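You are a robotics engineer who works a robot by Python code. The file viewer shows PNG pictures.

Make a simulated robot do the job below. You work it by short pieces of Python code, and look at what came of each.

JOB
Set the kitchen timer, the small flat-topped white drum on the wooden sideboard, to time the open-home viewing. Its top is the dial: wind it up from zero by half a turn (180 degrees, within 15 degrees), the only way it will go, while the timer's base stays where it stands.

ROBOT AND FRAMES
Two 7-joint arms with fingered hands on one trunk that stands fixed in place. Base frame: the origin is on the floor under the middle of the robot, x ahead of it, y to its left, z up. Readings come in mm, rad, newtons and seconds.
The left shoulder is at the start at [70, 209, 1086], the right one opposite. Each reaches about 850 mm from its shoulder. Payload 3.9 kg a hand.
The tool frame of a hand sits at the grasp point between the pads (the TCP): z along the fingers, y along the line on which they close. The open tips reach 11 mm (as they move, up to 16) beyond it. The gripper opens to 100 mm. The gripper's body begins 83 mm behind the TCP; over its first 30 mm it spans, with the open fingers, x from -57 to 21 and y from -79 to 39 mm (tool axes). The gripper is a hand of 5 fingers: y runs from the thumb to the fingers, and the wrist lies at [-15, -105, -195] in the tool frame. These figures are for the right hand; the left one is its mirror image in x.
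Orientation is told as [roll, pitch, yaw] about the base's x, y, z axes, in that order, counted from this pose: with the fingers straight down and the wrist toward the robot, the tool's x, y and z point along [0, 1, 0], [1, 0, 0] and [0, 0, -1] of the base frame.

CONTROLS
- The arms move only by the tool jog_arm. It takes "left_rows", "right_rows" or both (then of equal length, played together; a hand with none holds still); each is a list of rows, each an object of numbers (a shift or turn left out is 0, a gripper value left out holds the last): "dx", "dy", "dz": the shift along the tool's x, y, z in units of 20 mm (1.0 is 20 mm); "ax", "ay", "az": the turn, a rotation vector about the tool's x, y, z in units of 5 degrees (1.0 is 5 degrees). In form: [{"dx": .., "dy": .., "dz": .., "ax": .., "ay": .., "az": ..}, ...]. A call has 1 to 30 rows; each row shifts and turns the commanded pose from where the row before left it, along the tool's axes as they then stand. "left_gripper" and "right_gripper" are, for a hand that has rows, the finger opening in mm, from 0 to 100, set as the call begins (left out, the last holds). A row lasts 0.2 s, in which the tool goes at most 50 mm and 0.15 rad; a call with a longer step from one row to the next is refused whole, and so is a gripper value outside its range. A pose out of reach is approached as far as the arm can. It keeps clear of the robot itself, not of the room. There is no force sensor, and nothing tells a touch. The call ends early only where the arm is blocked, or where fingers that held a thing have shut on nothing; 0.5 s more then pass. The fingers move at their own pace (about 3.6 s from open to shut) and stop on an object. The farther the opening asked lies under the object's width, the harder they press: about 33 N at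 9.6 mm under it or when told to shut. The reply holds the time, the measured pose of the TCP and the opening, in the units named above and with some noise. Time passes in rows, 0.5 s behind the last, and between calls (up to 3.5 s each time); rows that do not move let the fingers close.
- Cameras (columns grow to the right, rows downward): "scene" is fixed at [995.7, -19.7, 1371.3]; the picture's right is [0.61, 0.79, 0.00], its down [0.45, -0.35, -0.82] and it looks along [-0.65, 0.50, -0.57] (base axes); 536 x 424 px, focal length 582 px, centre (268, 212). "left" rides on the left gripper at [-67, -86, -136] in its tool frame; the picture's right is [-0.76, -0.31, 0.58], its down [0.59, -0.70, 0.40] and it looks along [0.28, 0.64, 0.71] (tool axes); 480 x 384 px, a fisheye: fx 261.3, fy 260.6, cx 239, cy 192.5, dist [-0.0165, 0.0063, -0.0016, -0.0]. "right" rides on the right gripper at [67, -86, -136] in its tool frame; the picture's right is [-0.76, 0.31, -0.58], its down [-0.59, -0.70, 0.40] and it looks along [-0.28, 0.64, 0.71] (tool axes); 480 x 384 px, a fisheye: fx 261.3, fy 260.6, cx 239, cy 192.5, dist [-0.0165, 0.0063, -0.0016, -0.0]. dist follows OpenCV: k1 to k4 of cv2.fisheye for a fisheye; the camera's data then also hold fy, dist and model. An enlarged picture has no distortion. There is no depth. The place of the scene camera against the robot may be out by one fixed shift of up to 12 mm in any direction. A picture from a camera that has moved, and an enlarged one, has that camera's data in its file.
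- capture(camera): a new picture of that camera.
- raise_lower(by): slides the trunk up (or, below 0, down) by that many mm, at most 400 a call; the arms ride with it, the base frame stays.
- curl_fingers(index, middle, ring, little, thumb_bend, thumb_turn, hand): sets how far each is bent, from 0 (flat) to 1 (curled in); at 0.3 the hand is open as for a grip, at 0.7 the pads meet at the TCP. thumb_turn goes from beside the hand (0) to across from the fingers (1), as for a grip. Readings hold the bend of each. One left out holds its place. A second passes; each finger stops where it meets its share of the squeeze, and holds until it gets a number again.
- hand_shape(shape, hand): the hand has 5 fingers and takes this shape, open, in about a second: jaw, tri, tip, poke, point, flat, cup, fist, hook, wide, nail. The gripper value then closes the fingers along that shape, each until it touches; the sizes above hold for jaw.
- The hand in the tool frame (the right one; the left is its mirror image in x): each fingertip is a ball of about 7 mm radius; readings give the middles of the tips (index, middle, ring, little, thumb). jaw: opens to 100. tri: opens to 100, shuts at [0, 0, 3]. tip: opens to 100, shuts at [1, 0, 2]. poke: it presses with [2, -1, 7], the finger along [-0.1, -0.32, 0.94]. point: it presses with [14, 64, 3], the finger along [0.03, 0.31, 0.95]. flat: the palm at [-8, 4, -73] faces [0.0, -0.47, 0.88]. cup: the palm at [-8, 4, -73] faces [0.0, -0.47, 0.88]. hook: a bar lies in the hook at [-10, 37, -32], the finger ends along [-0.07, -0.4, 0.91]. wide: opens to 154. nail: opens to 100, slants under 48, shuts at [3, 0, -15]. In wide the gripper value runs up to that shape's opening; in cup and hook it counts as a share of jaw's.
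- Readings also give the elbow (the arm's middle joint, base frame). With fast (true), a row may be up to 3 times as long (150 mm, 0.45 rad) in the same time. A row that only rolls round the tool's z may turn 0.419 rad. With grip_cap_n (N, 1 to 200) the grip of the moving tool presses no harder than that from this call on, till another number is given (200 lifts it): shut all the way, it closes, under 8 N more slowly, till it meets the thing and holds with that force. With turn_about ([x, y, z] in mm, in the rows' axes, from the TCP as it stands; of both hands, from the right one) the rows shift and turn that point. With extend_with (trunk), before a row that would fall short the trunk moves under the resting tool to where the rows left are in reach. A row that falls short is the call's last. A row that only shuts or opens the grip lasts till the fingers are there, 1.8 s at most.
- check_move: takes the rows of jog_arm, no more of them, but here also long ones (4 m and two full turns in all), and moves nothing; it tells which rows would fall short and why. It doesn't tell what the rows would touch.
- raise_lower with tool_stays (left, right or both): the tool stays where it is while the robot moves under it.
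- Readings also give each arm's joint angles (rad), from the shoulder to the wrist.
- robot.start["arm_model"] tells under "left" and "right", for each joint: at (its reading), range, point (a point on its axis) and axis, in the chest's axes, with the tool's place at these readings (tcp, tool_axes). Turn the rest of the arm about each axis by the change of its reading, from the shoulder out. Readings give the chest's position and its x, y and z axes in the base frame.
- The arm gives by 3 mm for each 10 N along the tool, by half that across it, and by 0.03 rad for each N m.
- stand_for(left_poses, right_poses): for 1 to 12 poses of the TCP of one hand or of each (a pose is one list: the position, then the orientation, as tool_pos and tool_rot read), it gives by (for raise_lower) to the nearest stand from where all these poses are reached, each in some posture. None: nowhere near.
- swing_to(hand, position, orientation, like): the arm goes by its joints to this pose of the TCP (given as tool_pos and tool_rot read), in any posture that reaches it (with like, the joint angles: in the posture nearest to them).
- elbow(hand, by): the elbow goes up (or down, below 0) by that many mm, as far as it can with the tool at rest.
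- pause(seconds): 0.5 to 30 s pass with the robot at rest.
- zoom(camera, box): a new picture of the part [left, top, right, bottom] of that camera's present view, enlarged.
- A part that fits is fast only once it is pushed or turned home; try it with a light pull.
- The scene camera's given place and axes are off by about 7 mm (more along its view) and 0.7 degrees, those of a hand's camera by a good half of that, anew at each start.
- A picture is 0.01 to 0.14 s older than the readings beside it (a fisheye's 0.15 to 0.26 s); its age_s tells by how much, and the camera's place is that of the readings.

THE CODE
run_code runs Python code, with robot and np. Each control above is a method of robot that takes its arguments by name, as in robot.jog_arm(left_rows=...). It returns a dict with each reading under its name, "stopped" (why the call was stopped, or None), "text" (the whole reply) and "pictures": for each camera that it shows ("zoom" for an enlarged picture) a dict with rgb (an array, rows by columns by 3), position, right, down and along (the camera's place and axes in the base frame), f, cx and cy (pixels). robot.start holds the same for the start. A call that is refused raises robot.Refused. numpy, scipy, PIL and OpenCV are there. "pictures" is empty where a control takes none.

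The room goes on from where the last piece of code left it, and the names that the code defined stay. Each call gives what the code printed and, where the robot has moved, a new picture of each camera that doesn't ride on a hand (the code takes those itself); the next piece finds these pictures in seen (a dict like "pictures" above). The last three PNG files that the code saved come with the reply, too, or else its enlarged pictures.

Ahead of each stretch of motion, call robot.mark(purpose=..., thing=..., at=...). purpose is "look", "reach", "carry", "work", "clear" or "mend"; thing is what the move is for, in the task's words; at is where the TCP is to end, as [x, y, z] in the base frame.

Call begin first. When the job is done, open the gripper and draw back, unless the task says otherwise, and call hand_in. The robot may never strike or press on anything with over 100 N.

Request:
begin()

```text
The code runs in /workdir/runs/start0.
clock: 0.0
left_tool_pos: [393.4, 451.6, 1070.7]
left_tool_rot: [0.0, 0.0, 0.441]
left_opening: 99.6
left_shape: jaw
left_bend: [0.3, 0.3, 0.3, 0.3, 0.3, 0.98]
left_fingertips: [[-5.5, 55.0, 0.2], [11.0, 57.5, 3.6], [28.8, 58.4, -0.3], [42.5, 54.3, -21.2], [0.7, -58.2, 2.9]]
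left_joint angles: [2.96, -0.347, -0.97, 2.136, 1.169, -0.89, -0.754]
left_elbow: [137.7, 133.3, 1356.8]
right_tool_pos: [559.4, 0.2, 1005.7]
right_tool_rot: [0.0, -0.001, 0.44]
right_opening: 100.2
right_shape: jaw
right_bend: [0.3, 0.3, 0.3, 0.3, 0.3, 0.98]
right_fingertips: [[5.7, 55.0, 0.6], [-10.8, 57.3, 3.9], [-27.7, 56.5, 0.2], [-42.4, 52.4, -21.1], [-0.1, -57.1, 2.9]]
right_joint angles: [2.489, 0.396, 0.822, 1.768, 1.735, 0.799, -2.63]
right_elbow: [252.8, -300.6, 1291.4]
trunk travel left (down, up): [-728.0, 112.0]
chest position: [0.1, -0.2, 1086.1]
chest axes: [[1.0, 0.0, 0.0], [0.0, 1.0, 0.0], [0.0, 0.0, 1.0]]
at 0 s; pictures: scene
```

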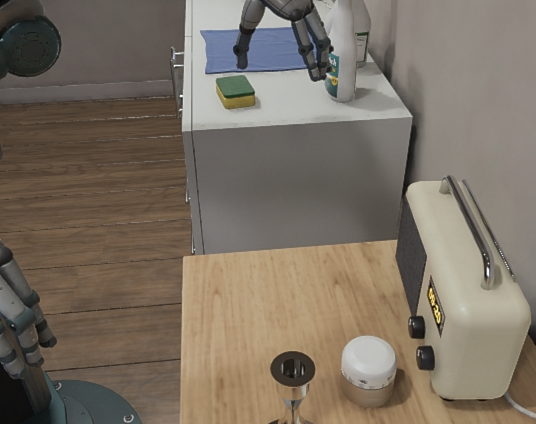

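```python
import json
from PIL import Image
s=robot.start
print({k:v for k,v in s.items() if k not in('pictures','text')})
p=s['pictures']['scene']; print({k:v for k,v in p.items() if k!='rgb'})
z=robot.zoom(camera='scene',box=[320,320,420,420])
print({k:v for k,v in z['pictures']['zoom'].items() if k!='rgb'}, z['pictures']['zoom']['rgb'].shape)
Image.fromarray(z['pictures']['zoom']['rgb']).save('z.png')
z0=z['pictures']['zoom']
for c in ['left','right']:
    r=robot.capture(camera=c)
    p=r['pictures'][c]; print({k:v for k,v in p.items() if k!='rgb'})
    Image.fromarray(p['rgb']).resize((960,768),Image.LANCZOS).save(c+'.png')
    globals()['p0'+c]=p
```

```text
{'stopped': None, 'clock': 0.0, 'left_tool_pos': [393.4, 451.6, 1070.7], 'left_tool_rot': [0.0, 0.0, 0.441], 'left_opening': 99.6, 'left_shape': 'jaw', 'left_bend': [0.3, 0.3, 0.3, 0.3, 0.3, 0.98], 'left_fingertips': [[-5.5, 55.0, 0.2], [11.0, 57.5, 3.6], [28.8, 58.4, -0.3], [42.5, 54.3, -21.2], [0.7, -58.2, 2.9]], 'left_joint angles': [2.96, -0.347, -0.97, 2.136, 1.169, -0.89, -0.754], 'left_elbow': [137.7, 133.3, 1356.8], 'right_tool_pos': [559.4, 0.2, 1005.7], 'right_tool_rot': [0.0, -0.001, 0.44], 'right_opening': 100.2, 'right_shape': 'jaw', 'right_bend': [0.3, 0.3, 0.3, 0.3, 0.3, 0.98], 'right_fingertips': [[5.7, 55.0, 0.6], [-10.8, 57.3, 3.9], [-27.7, 56.5, 0.2], [-42.4, 52.4, -21.1], [-0.1, -57.1, 2.9]], 'right_joint angles': [2.489, 0.396, 0.822, 1.768, 1.735, 0.799, -2.63], 'right_elbow': [252.8, -300.6, 1291.4], 'trunk travel left (down, up)': [-728.0, 112.0], 'chest position': [0.1, -0.2, 1086.1], 'chest axes': [[1.0, 0.0, 0.0], [0.0, 1.0, 0.0], [0.0, 0.0, 1.0]], 'arm_model': {'left': {'at': [2.96008, -0.34784, -0.97005, 2.13611, 1.1692, -0.88942, -0.75381], 'range': [[-1.15192, 2.96706], [-0.40143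, 2.56563], [-2.56563, 2.56563], [0.03491, 2.51327], [-2.86234, 2.86234], [-2.86234, 2.86234], [-3.00197, 3.00197]], 'point': [[70.0, 139.5, 0.0], [70.0, 208.7, 0.0], [84.7, 179.3, 79.9], [136.9, 133.5, 271.6], [196.2, 227.6, 260.0], [292.8, 419.4, 180.3], [322.7, 433.6, 136.4]], 'axis': [[0.0, -1.0, 0.0], [-0.9836, 0.0, 0.1806], [-0.1697, 0.3408, -0.9247], [-0.7766, 0.5314, 0.3384], [-0.4214, -0.8374, 0.348], [0.4254, -0.497, 0.7563], [-0.5443, -0.257, 0.7986]], 'slides': [False, False, False, False, False, False, False], 'tcp': [394.3, 450.8, -14.6], 'tool_axes': [[-0.4273, 0.9041, -0.0003], [0.9041, 0.4273, 0.0001], [0.0002, -0.0002, -1.0]]}, 'right': {'at': [2.48936, 0.39602, 0.82205, 1.76854, 1.73521, 0.79919, -2.63039], 'range': [[-1.15192, 2.96706], [-0.40143, 2.56563], [-2.56563, 2.56563], [0.03491, 2.51327], [-2.86234, 2.86234], [-2.86234, 2.86234], [-3.00197, 3.00197]], 'point': [[70.0, -139.5, 0.0], [70.0, -208.8, 0.0], [118.4, -242.1, 63.4], [252.5, -299.8, 205.7], [336.4, -227.5, 190.4], [471.2, -58.3, 115.1], [501.2, -44.2, 71.2]], 'axis': [[0.0, -1.0, 0.0], [0.7947, 0.0, -0.607], [0.56, -0.3857, 0.7332], [-0.4228, 0.628, 0.6533], [0.5885, 0.7385, -0.329], [-0.3542, 0.668, -0.6544], [0.5457, 0.2565, -0.7978]], 'slides': [False, False, False, False, False, False, False], 'tcp': [560.3, 0.1, -79.7], 'tool_axes': [[-0.4255, 0.905, 0.0], [0.905, 0.4255, 0.0014], [0.0013, 0.0006, -1.0]]}}}
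{'position': array([ 995.7,  -19.7, 1371.3]), 'right': array([0.6119, 0.7909, 0.    ]), 'down': array([ 0.4526, -0.3502, -0.8201]), 'along': array([-0.6486,  0.5019, -0.5722]), 'f': 582.5, 'cx': 268.0, 'cy': 212.0, 'age_s': 0.026}
{'position': array([ 995.7,  -19.7, 1371.3]), 'right': array([0.6119, 0.7909, 0.    ]), 'down': array([ 0.4526, -0.3502, -0.8201]), 'along': array([-0.6486,  0.5019, -0.5722]), 'f': 2469.7, 'cx': -164.5, 'cy': -457.9, 'age_s': 0.026} (424, 536, 3)
{'position': array([ 344.9,  353.4, 1206.6]), 'right': array([ 0.0458, -0.8158, -0.5765]), 'down': array([-0.8867,  0.2325, -0.3995]), 'along': array([ 0.46  ,  0.5294, -0.7128]), 'f': 261.3, 'cx': 239.0, 'cy': 192.5, 'fy': 260.6, 'dist': array([-0.0165,  0.0063, -0.0016, -0.    ]), 'model': 'fisheye', 'age_s': 0.184}
{'position': array([ 453.7,   22.9, 1141.4]), 'right': array([ 0.5991, -0.554 ,  0.578 ]), 'down': array([-0.3844, -0.8323, -0.3994]), 'along': array([ 0.7024,  0.0171, -0.7116]), 'f': 261.3, 'cx': 239.0, 'cy': 192.5, 'fy': 260.6, 'dist': array([-0.0165,  0.0063, -0.0016, -0.    ]), 'model': 'fisheye', 'age_s': 0.244}
at 0 s; pictures: z.png, left.png, right.png
```

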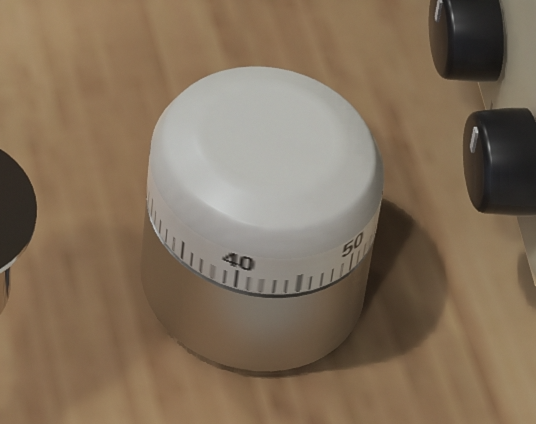

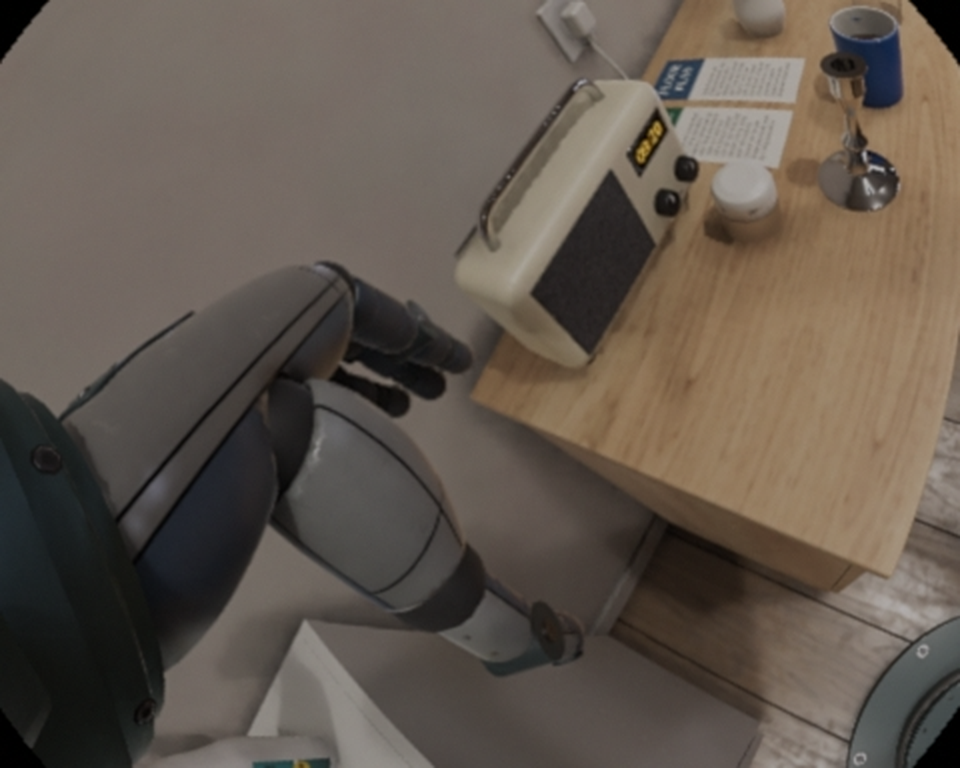

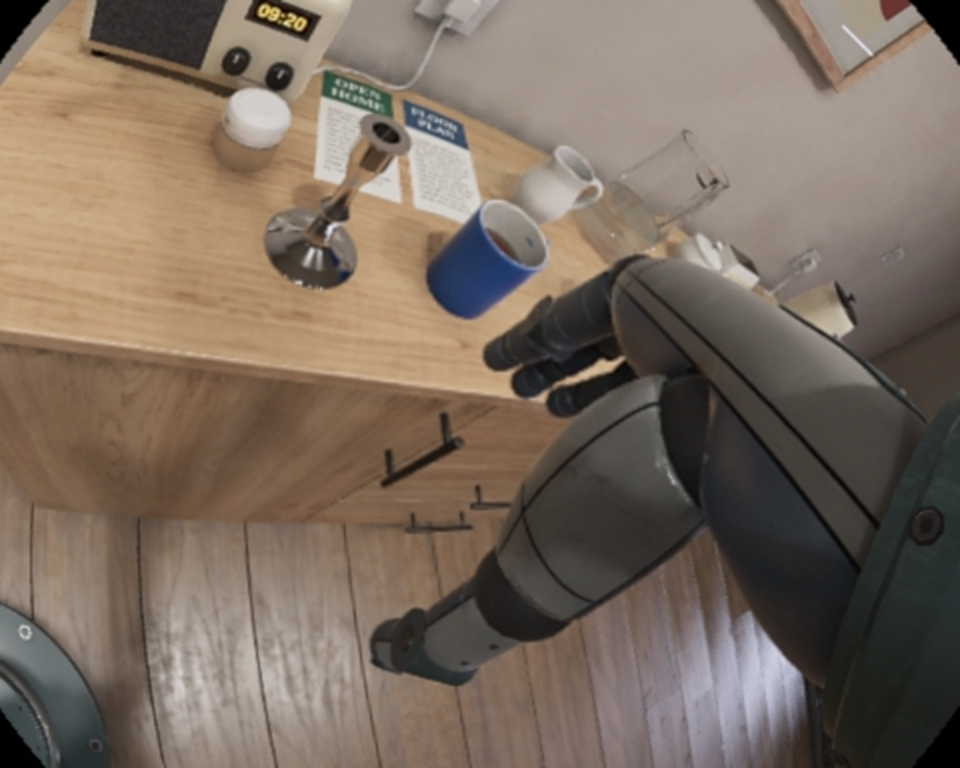

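```python
import cv2
def zoom(cam,box,name):
    z=robot.zoom(camera=cam,box=box)['pictures']['zoom']
    im=Image.fromarray(z['rgb']); im=im.resize((im.width*2,im.height*2),Image.LANCZOS); im.save(name+'.png')
    print(name,{k:v for k,v in z.items() if k!='rgb'},z['rgb'].shape)
    return z
zl=zoom('left',[335,65,410,130],'zl')
zr=zoom('right',[88,32,165,97],'zr')
zs=zoom('scene',[320,325,420,415],'zs')
```

```text
zl {'position': array([ 344.9,  353.4, 1206.6]), 'right': array([ 0.0458, -0.8158, -0.5765]), 'down': array([-0.8867,  0.2325, -0.3995]), 'along': array([ 0.46  ,  0.5294, -0.7128]), 'f': 1018.0, 'cx': -401.7, 'cy': 700.4, 'age_s': 0.184} (480, 480, 3)
zr {'position': array([ 453.7,   22.9, 1141.4]), 'right': array([ 0.5991, -0.554 ,  0.578 ]), 'down': array([-0.3844, -0.8323, -0.3994]), 'along': array([ 0.7024,  0.0171, -0.7116]), 'f': 1008.4, 'cx': 789.0, 'cy': 860.5, 'age_s': 0.244} (480, 480, 3)
zs {'position': array([ 995.7,  -19.7, 1371.3]), 'right': array([0.6119, 0.7909, 0.    ]), 'down': array([ 0.4526, -0.3502, -0.8201]), 'along': array([-0.6486,  0.5019, -0.5722]), 'f': 2744.1, 'cx': -212.5, 'cy': -532.4, 'age_s': 0.026} (424, 536, 3)
at 0 s; pictures: zl.png, zr.png, zs.png
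```

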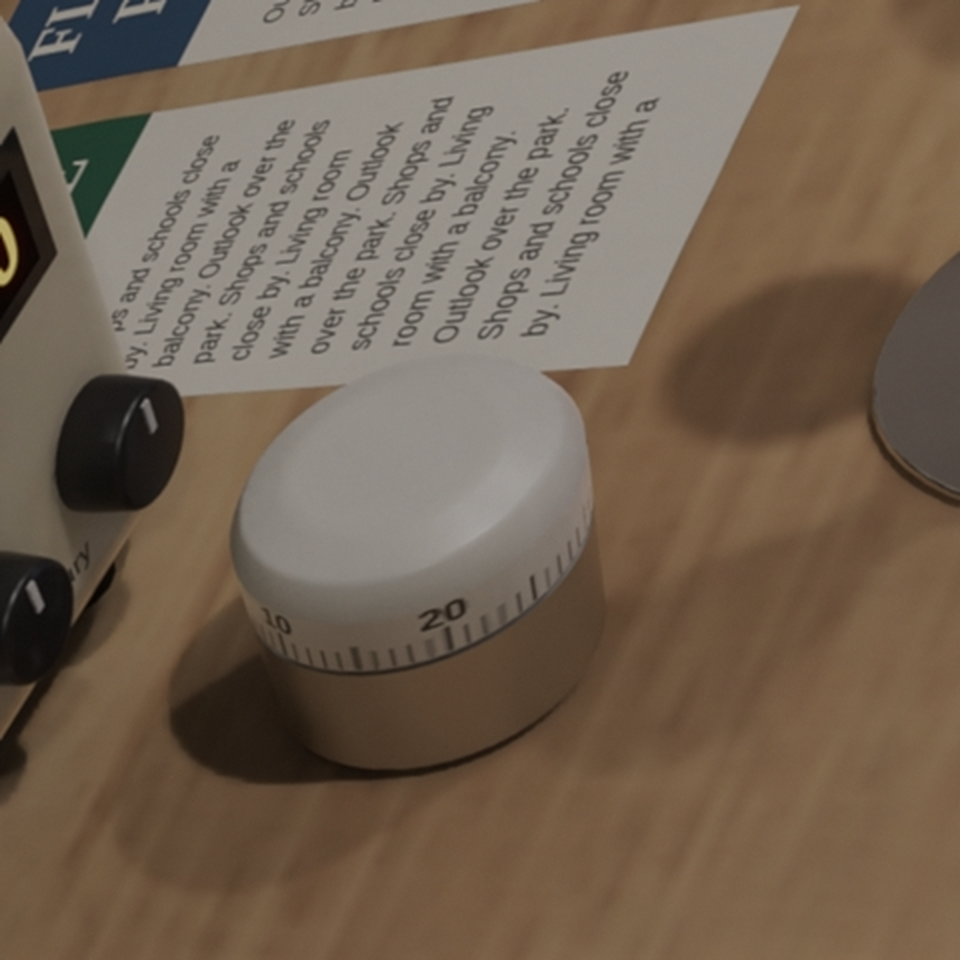

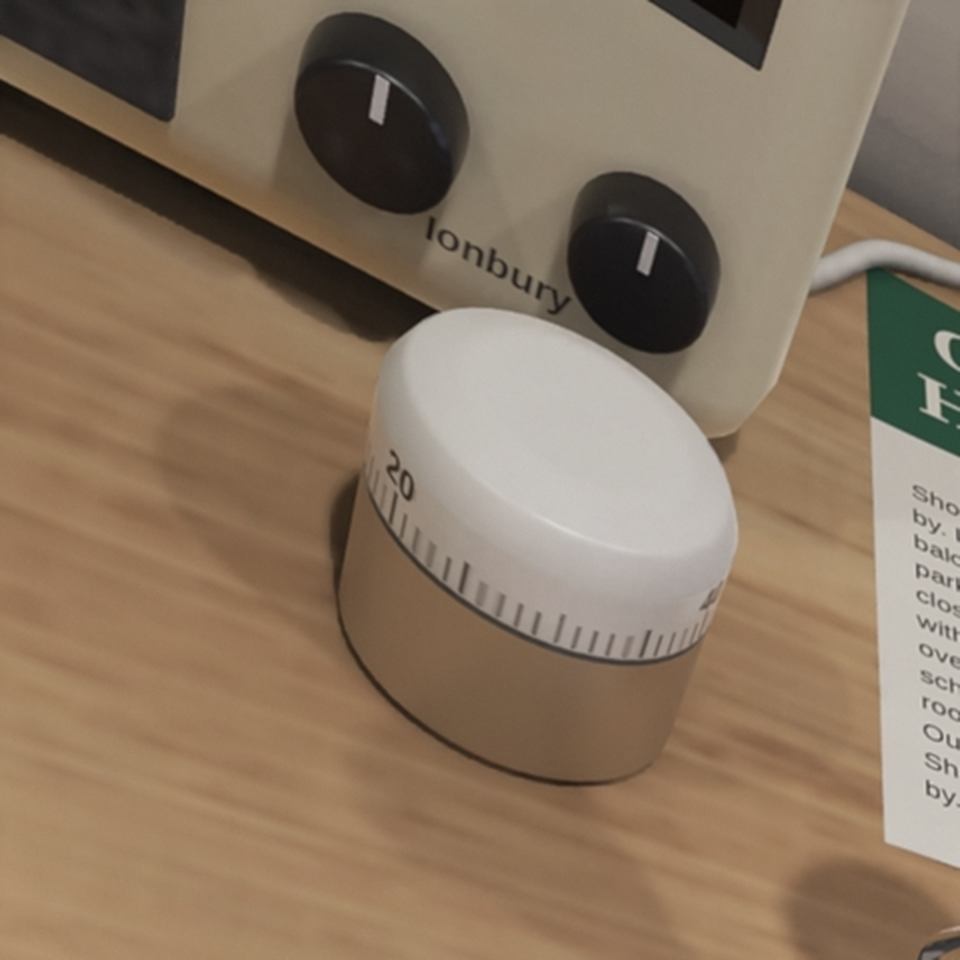

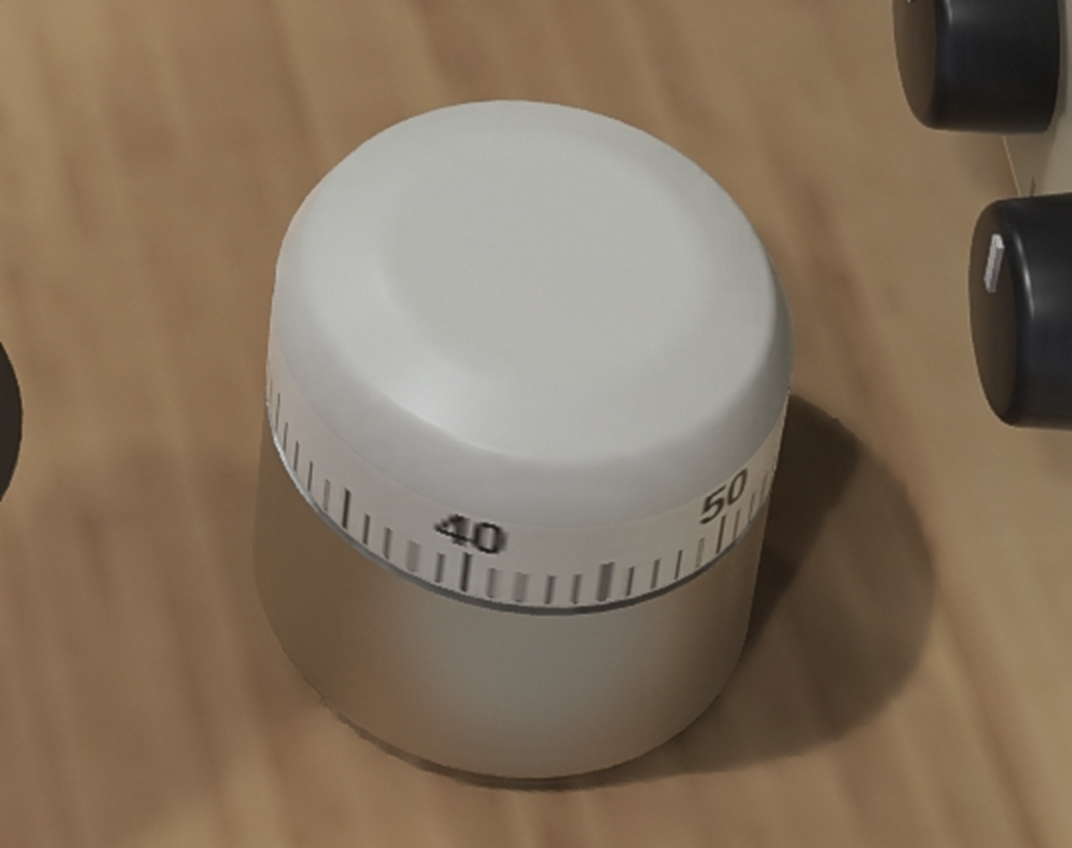

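```python
from scipy.optimize import least_squares
from scipy.spatial.transform import Rotation as Rot
def ray(p,u,v):
    if p.get('model')=='fisheye':
        K=np.array([[p['f'],0,p['cx']],[0,p['fy'],p['cy']],[0,0,1]])
        x,y=cv2.fisheye.undistortPoints(np.array([[[u,v]]],float),K,np.array(p['dist'],float))[0,0]
    else: x,y=(u-p['cx'])/p['f'],(v-p['cy'])/p['f']
    d=p['along']+x*p['right']+y*p['down']; return np.array(p['position']),d/np.linalg.norm(d)
def proj(p,X):
    X=np.atleast_2d(X)-p['position']; c=np.stack([X@p['right'],X@p['down'],X@p['along']],1)
    if p.get('model')=='fisheye':
        r=np.hypot(c[:,0],c[:,1]); th=np.arctan2(r,c[:,2]); k=p['dist']
        td=th*(1+k[0]*th**2+k[1]*th**4+k[2]*th**6+k[3]*th**8)
        return np.stack([p['cx']+p['f']*td*c[:,0]/r,p['cy']+p['fy']*td*c[:,1]/r],1)
    return np.stack([p['cx']+p['f']*c[:,0]/c[:,2],p['cy']+p['f']*c[:,1]/c[:,2]],1)
def tri(*obs):
    A=np.zeros((3,3));b=np.zeros(3);rs=[ray(*o) for o in obs]
    for o,d in rs:
        M=np.eye(3)-np.outer(d,d);A+=M;b+=M@o
    X=np.linalg.solve(A,b)
    return X.round(1),[round(float(np.linalg.norm(np.cross(X-o,d))),1) for o,d in rs]
def onz(p,u,v,z):
    o,d=ray(p,u,v); return o+d*(z-o[2])/d[2]
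ps=s['pictures']['scene']
print('top',tri((zl,415/2,455/2),(zr,565/2,422/2),(zs,540/2,260/2)))
print('20 tick bottom',tri((zl,451/2,650/2),(zr,390/2,522/2)))
print('40 tick',tri((zs,466/2,590/2),(zr,703/2,636/2)))
print('35 tick',tri((zs,345/2,527/2),(zr,643/2,656/2)))
print('knob R mark',tri((zl,149/2,416/2),(zr,648/2,253/2),(zs,994/2,263/2)))
print('knob L mark',tri((zl,35/2,597/2),(zr,380/2,100/2)))
print('paper corner',tri((zl,628/2,365/2),(zr,885/2,842/2)))
print('candle top',tri((p0left,844/2,66/2),(p0right,385/2,134/2),(ps,293,368)))
print('table corner front',tri((p0left,892/2,574/2),(ps,183,257)))
ringl=np.array([(272,652),(310,668),(360,674),(420,666),(480,643),(540,605),(580,560)])/2
ringr=np.array([(370,500),(400,545),(450,592),(520,633),(580,655),(640,663),(690,650)])/2
rings=np.array([(280,458),(325,520),(400,573),(470,601),(550,611),(640,600),(720,562),(755,525)])/2
botl=np.array([(310,745),(350,763),(400,769),(460,760),(520,732),(570,690)])/2
botr=np.array([(342,620),(370,672),(430,727),(500,766),(570,782),(630,776)])/2
bots=np.array([(280,640),(330,700),(420,755),(520,777),(620,762),(700,712)])/2
def fit(views):
    def res(x):
        out=[]
        for p,r,b in views:
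            out+=[np.linalg.norm(onz(p,u,v,x[3])[:2]-x[:2])-x[2] for u,v in r]
            out+=[np.linalg.norm(onz(p,u,v,x[4])[:2]-x[:2])-x[2] for u,v in b]
        return out
    r=least_squares(res,[700,330,32,850,820]); return r.x.round(1),np.abs(r.fun).max().round(1)
V=[(zl,ringl,botl),(zr,ringr,botr),(zs,rings,bots)]
print(fit(V),fit(V[:2]),fit(V[1:]),fit(V[::2]))
```

```text
top (array([704.9, 337.6, 860.4]), [11.1, 5.1, 11.8])
20 tick bottom (array([665.9, 330.1, 843.3]), [0.5, 0.5])
40 tick (array([725.2, 321.8, 830.4]), [4.1, 4.1])
35 tick (array([709.3, 317.4, 829.9]), [4.0, 4.0])
knob R mark (array([742.8, 377.7, 865. ]), [9.2, 3.9, 10.0])
knob L mark (array([695. , 396.3, 871.6]), [0.2, 0.2])
paper corner (array([756.3, 282.4, 806.8]), [0.6, 0.6])
candle top (array([718.5, 213.1, 938.2]), [8.3, 2.0, 9.2])
table corner front (array([365.3, 294.7, 805.6]), [7.2, 7.2])
(array([703.4, 338.6,  33.9, 838.6, 807.6]), np.float64(12.8)) (array([696.5, 330. ,  30.3, 841.4, 810.3]), np.float64(1.5)) (array([706.2, 350.6,  28.9, 823. , 790.1]), np.float64(7.2)) (array([ 680.9,  328.1,  337.8, 1209.6, 1205.1]), np.float64(4.9))
at 0 s; pictures: none, as the robot has not moved
```

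```python
def zavg(cam,box,n=6):
    ims=[]
    for i in range(n):
        z=robot.zoom(camera=cam,box=box)['pictures']['zoom']; ims.append(z['rgb'].astype(np.float32))
    z=dict(z); z['avg']=np.mean(ims,0); return z
def save(a,name,k=2):
    im=Image.fromarray(np.clip(a,0,255).astype(np.uint8)); im.resize((int(im.width*k),int(im.height*k)),Image.LANCZOS).save(name+'.png')
def hp(a,g=12,s1=0.8,s2=8):
    y=a.mean(2); return 128+g*(cv2.GaussianBlur(y,(0,0),s1)-cv2.GaussianBlur(y,(0,0),s2))
SB=[322,333,416,410]
zs0=zavg('scene',SB,10); zr0=zavg('right',[96,38,156,90],10); zl0=zavg('left',[342,75,402,125],10)
save(hp(zs0['avg']),'a');save(hp(zr0['avg']),'b');save(hp(zl0['avg']),'c')
```

```text
at 0 s; pictures: a.png, b.png, c.png
```

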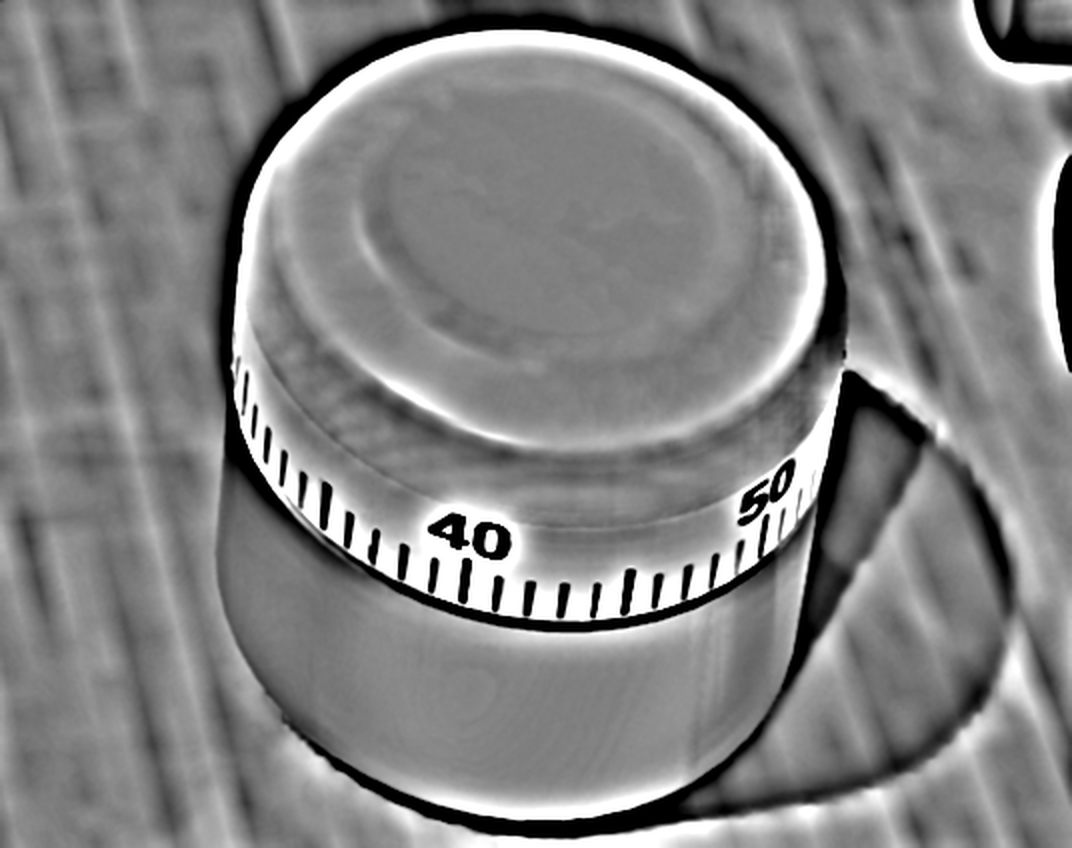

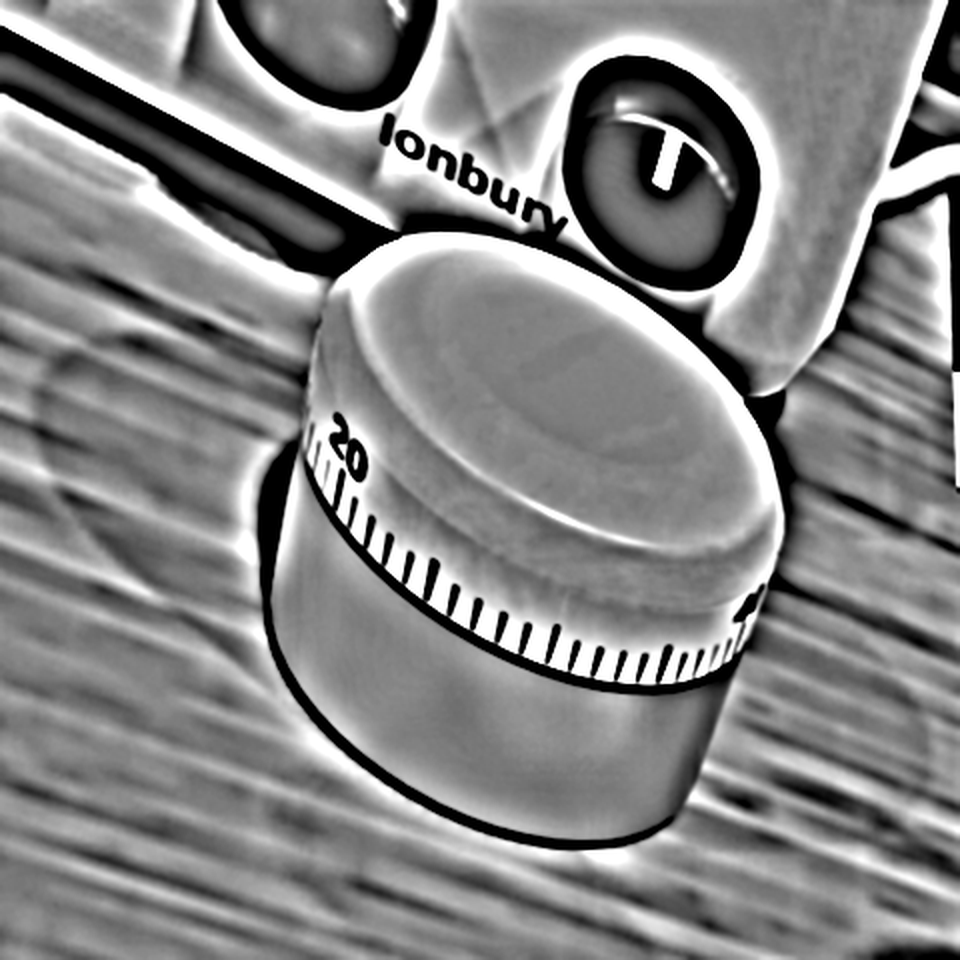

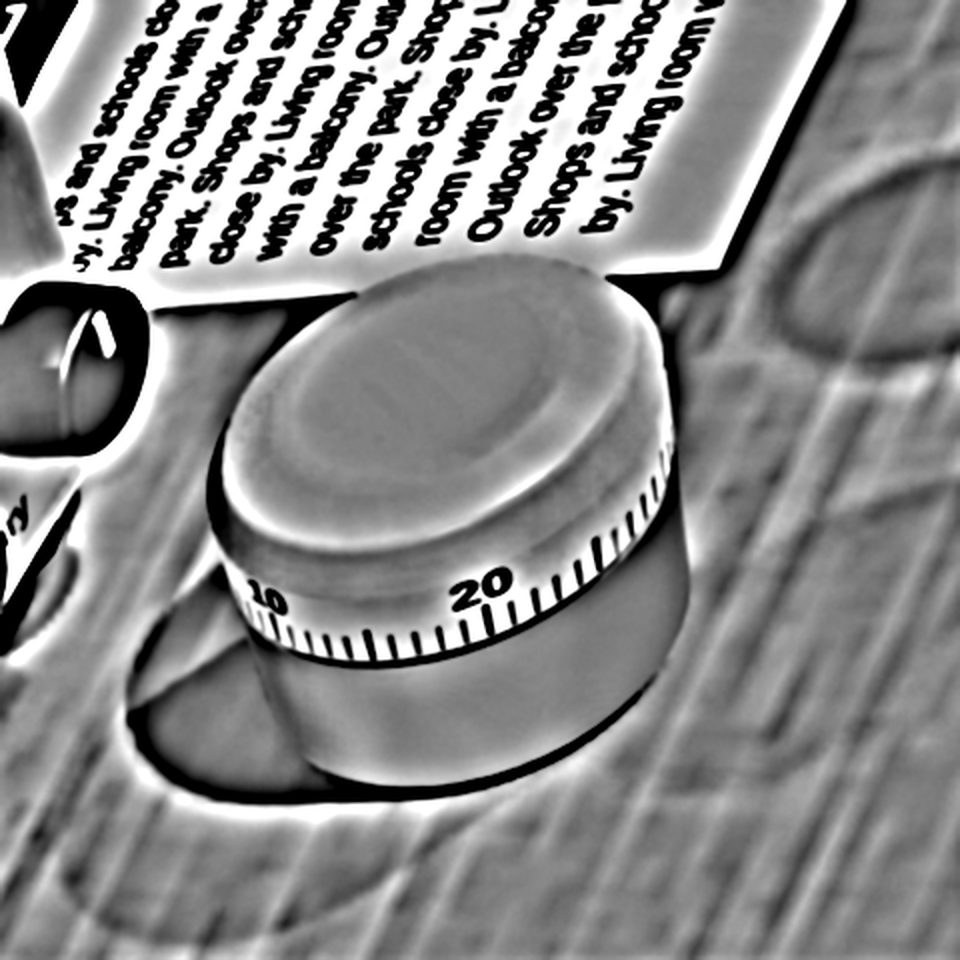

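```python
zsl=zoom('scene',[220,0,350,100],'zsl')
zsr=zoom('scene',[0,290,130,400],'zsr')
zsrad=zoom('scene',[250,170,536,424],'zsrad')
```

```text
zsl {'position': array([ 995.7,  -19.7, 1371.3]), 'right': array([0.6119, 0.7909, 0.    ]), 'down': array([ 0.4526, -0.3502, -0.8201]), 'along': array([-0.6486,  0.5019, -0.5722]), 'f': 2401.5, 'cx': 197.9, 'cy': 874.1, 'age_s': 0.026} (424, 536, 3)
zsr {'position': array([ 995.7,  -19.7, 1371.3]), 'right': array([0.6119, 0.7909, 0.    ]), 'down': array([ 0.4526, -0.3502, -0.8201]), 'along': array([-0.6486,  0.5019, -0.5722]), 'f': 2245.1, 'cx': 1033.0, 'cy': -300.7, 'age_s': 0.026} (424, 536, 3)
zsrad {'position': array([ 995.7,  -19.7, 1371.3]), 'right': array([0.6119, 0.7909, 0.    ]), 'down': array([ 0.4526, -0.3502, -0.8201]), 'along': array([-0.6486,  0.5019, -0.5722]), 'f': 972.3, 'cx': 88.6, 'cy': 70.1, 'age_s': 0.026} (424, 536, 3)
at 0 s; pictures: zsl.png, zsr.png, zsrad.png
```

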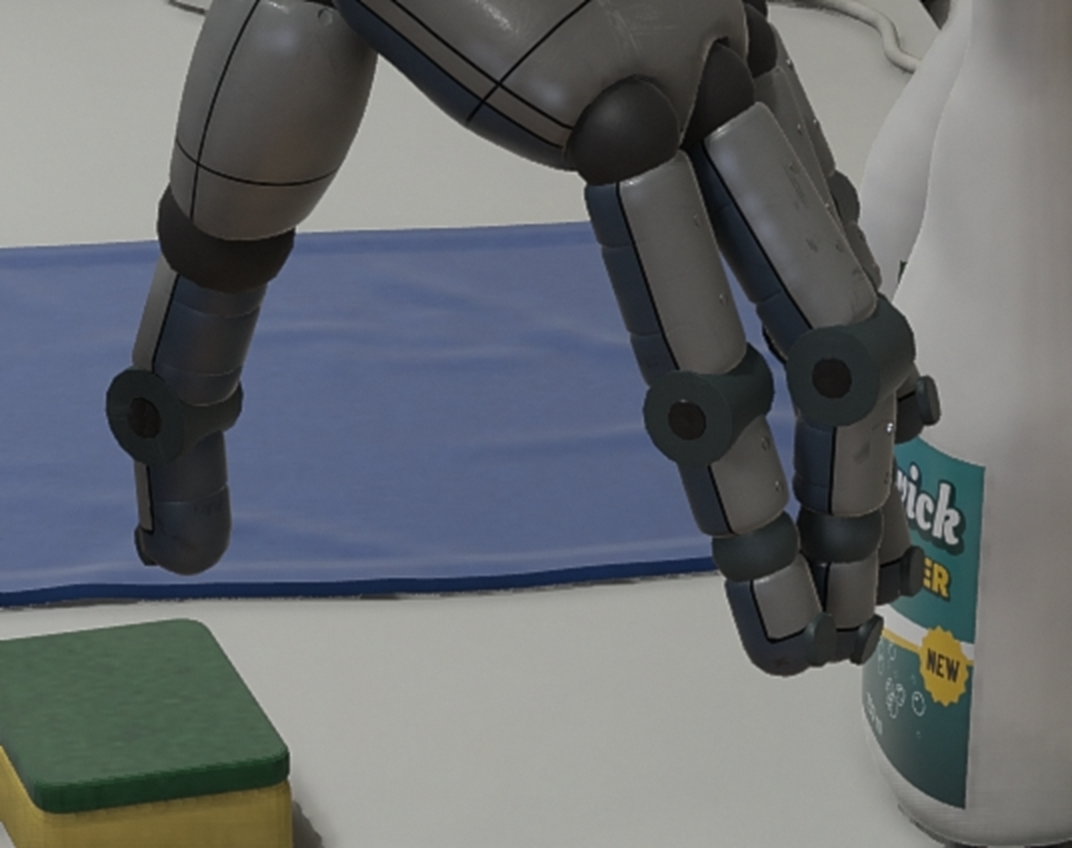

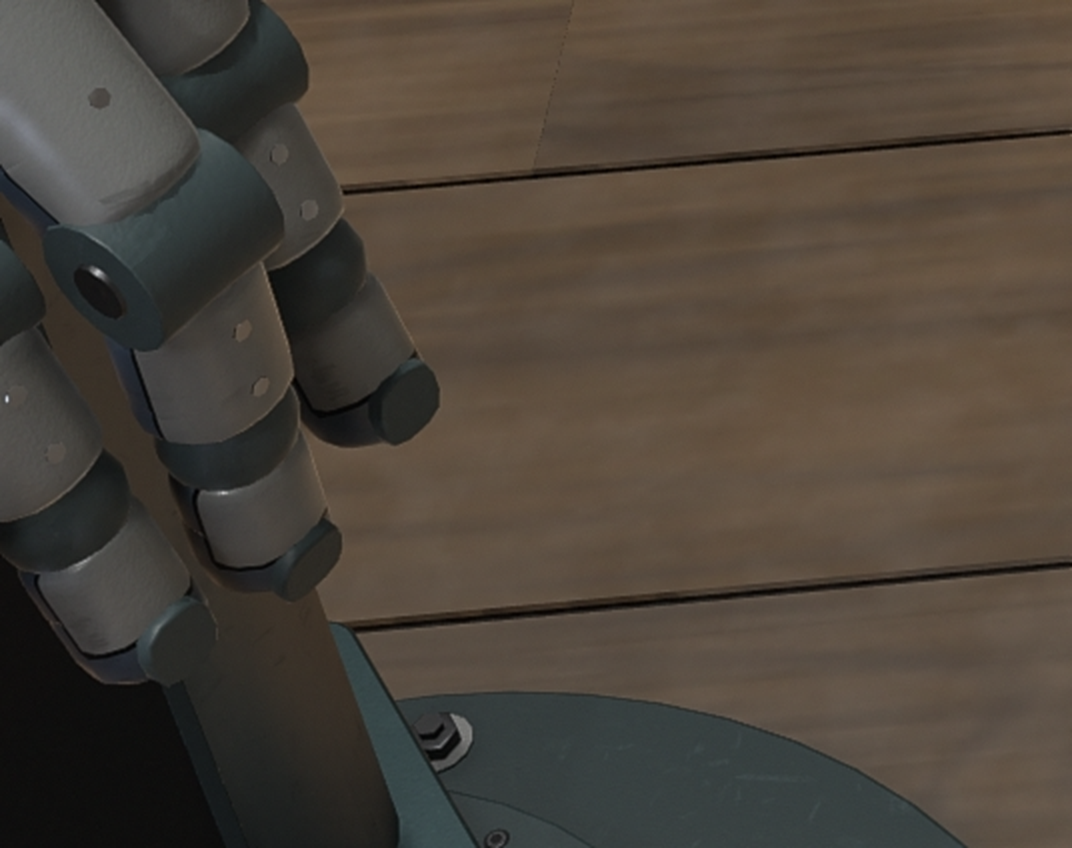

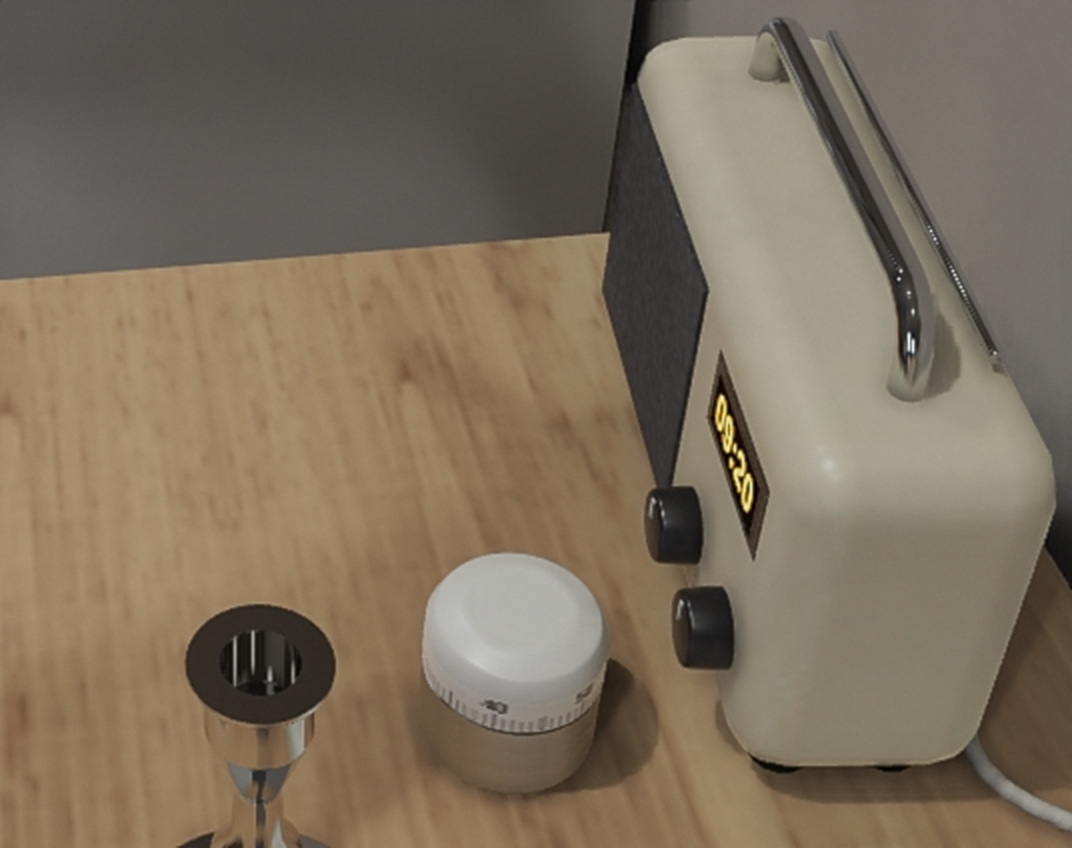

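```python
zl2=zoom('left',[250,30,400,190],'zl2')
zr2=zoom('right',[70,0,215,130],'zr2')
zl3=zoom('left',[340,10,460,120],'zl3')
```

```text
zl2 {'position': array([ 344.9,  353.4, 1206.6]), 'right': array([ 0.0458, -0.8158, -0.5765]), 'down': array([-0.8867,  0.2325, -0.3995]), 'along': array([ 0.46  ,  0.5294, -0.7128]), 'f': 557.9, 'cx': -11.8, 'cy': 485.1, 'age_s': 0.184} (480, 480, 3)
zr2 {'position': array([ 453.7,   22.9, 1141.4]), 'right': array([ 0.5991, -0.554 ,  0.578 ]), 'down': array([-0.3844, -0.8323, -0.3994]), 'along': array([ 0.7024,  0.0171, -0.7116]), 'f': 523.5, 'cx': 529.1, 'cy': 606.3, 'age_s': 0.244} (480, 480, 3)
zl3 {'position': array([ 344.9,  353.4, 1206.6]), 'right': array([ 0.0458, -0.8158, -0.5765]), 'down': array([-0.8867,  0.2325, -0.3995]), 'along': array([ 0.46  ,  0.5294, -0.7128]), 'f': 419.3, 'cx': -176.5, 'cy': 574.9, 'age_s': 0.184} (480, 480, 3)
at 0 s; pictures: zl2.png, zr2.png, zl3.png
```

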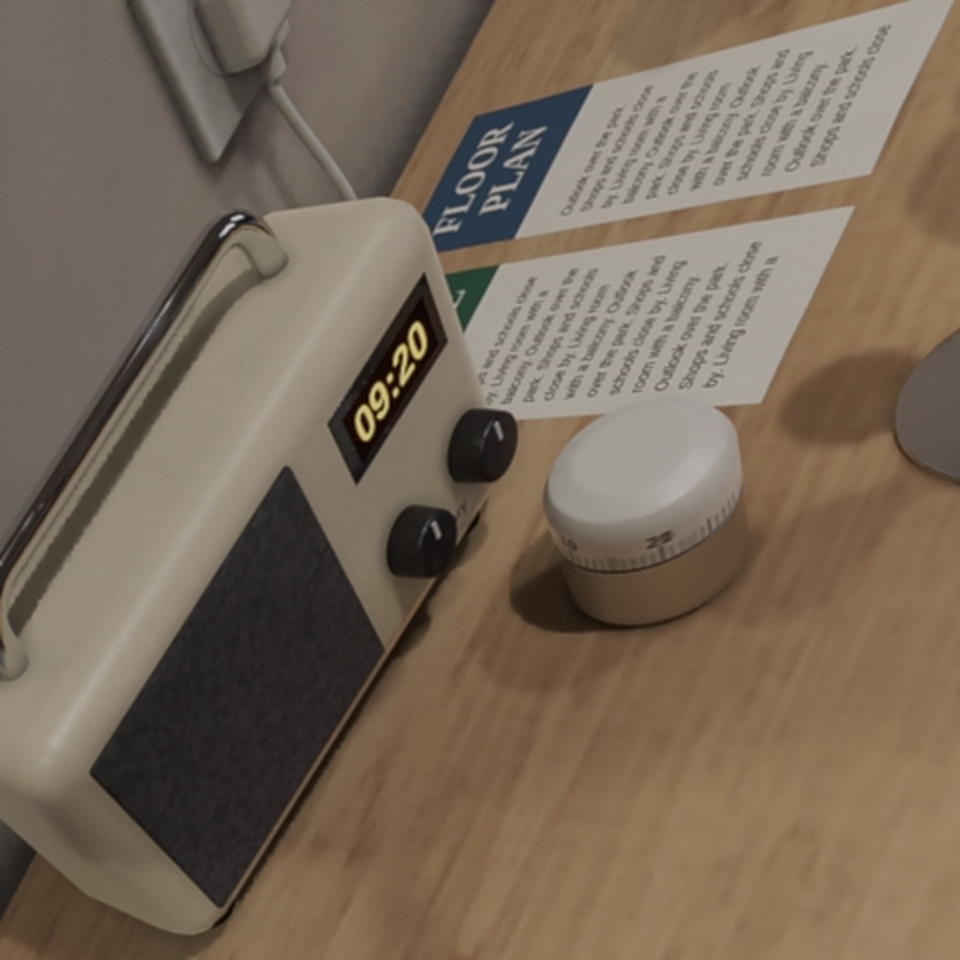

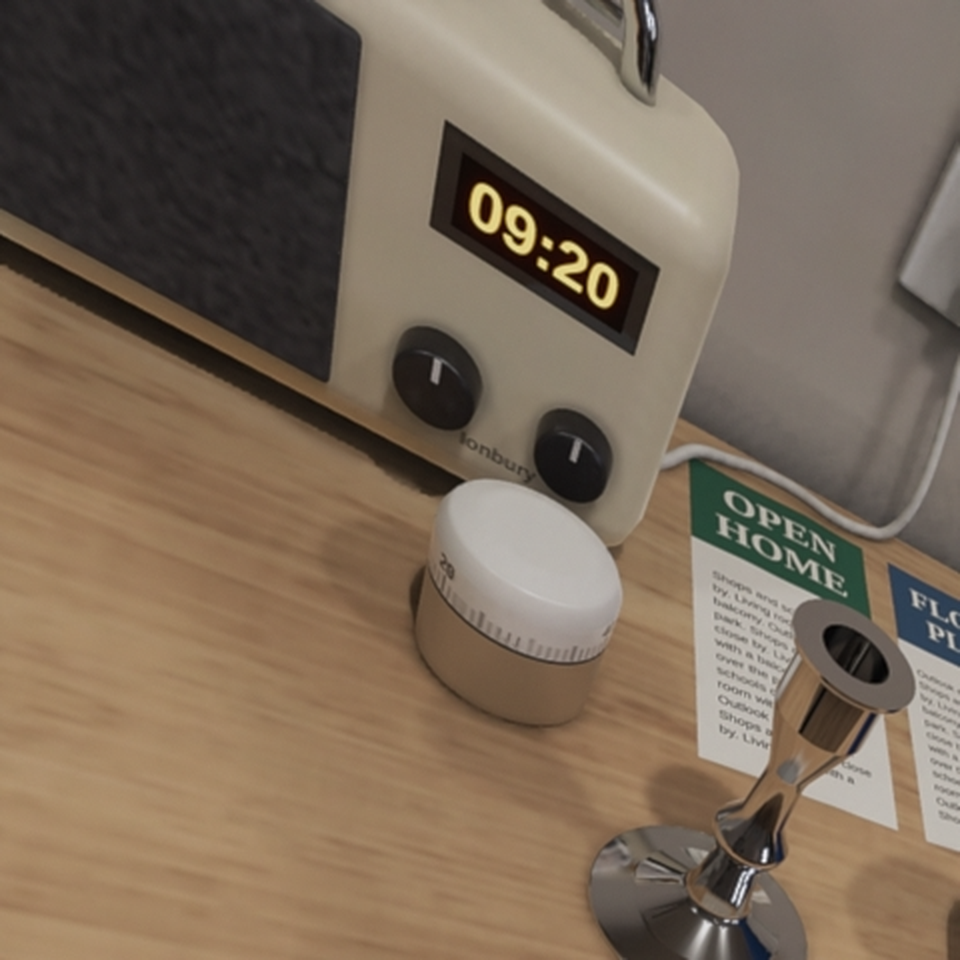

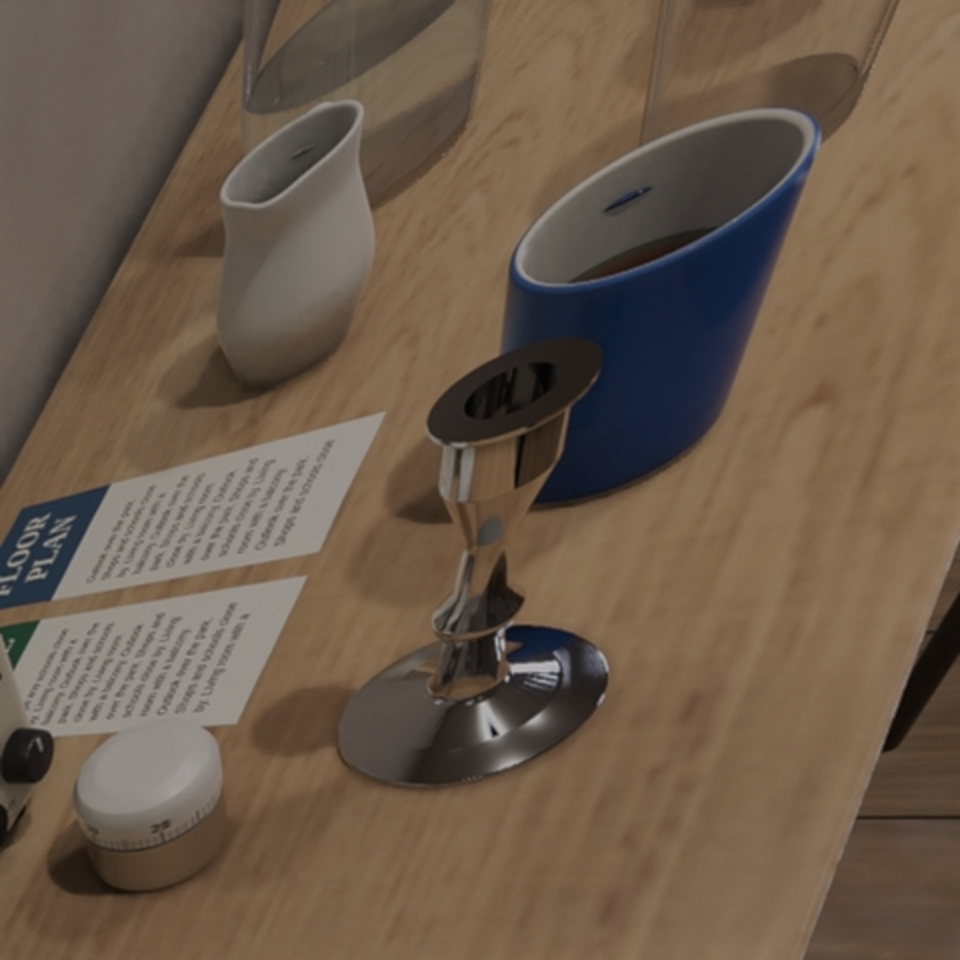

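```python
zlf=zoom('left',[170,140,250,220],'zlf')
zrf=zoom('right',[230,140,310,220],'zrf')
R0=np.array([[0,1,0],[1,0,0],[0,0,-1.]]).T
def Rtool(rpy): return Rot.from_euler('xyz',rpy).as_matrix()@R0
def tips(r,h): return np.array(r[h+'_tool_pos'])+np.array(r[h+'_fingertips'])@Rtool(r[h+'_tool_rot']).T
print(2*proj(zlf,tips(s,'left')).round());print(2*proj(zrf,tips(s,'right')).round())
print(2*proj(zsl,tips(s,'left')).round());print(2*proj(zsr,tips(s,'right')).round())
rs=[robot.capture(camera='scene') for i in range(3)]
print(rs[0].keys())
```

```text
zlf {'position': array([ 344.9,  353.4, 1206.6]), 'right': array([ 0.0458, -0.8158, -0.5765]), 'down': array([-0.8867,  0.2325, -0.3995]), 'along': array([ 0.46  ,  0.5294, -0.7128]), 'f': 1508.6, 'cx': 414.8, 'cy': 315.8, 'age_s': 0.184} (480, 480, 3)
zrf {'position': array([ 453.7,   22.9, 1141.4]), 'right': array([ 0.5991, -0.554 ,  0.578 ]), 'down': array([-0.3844, -0.8323, -0.3994]), 'along': array([ 0.7024,  0.0171, -0.7116]), 'f': 1506.3, 'cx': 53.0, 'cy': 316.0, 'age_s': 0.244} (480, 480, 3)
[[ 652.  518.]
 [ 498.  654.]
 [ 280.  770.]
 [ -72.  818.]
 [1260. 2330.]]
[[ 248.  494.]
 [ 402.  634.]
 [ 606.  760.]
 [ 972.  814.]
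 [-374. 2268.]]
[[710. 670.]
 [764. 658.]
 [812. 600.]
 [828. 448.]
 [120. 556.]]
[[ 222.  390.]
 [ 128.  522.]
 [ -14.  610.]
 [-220.  556.]
 [-518.  108.]]
dict_keys(['stopped', 'text', 'taken', 'pictures'])
at 0 s; pictures: zlf.png, zrf.png
```

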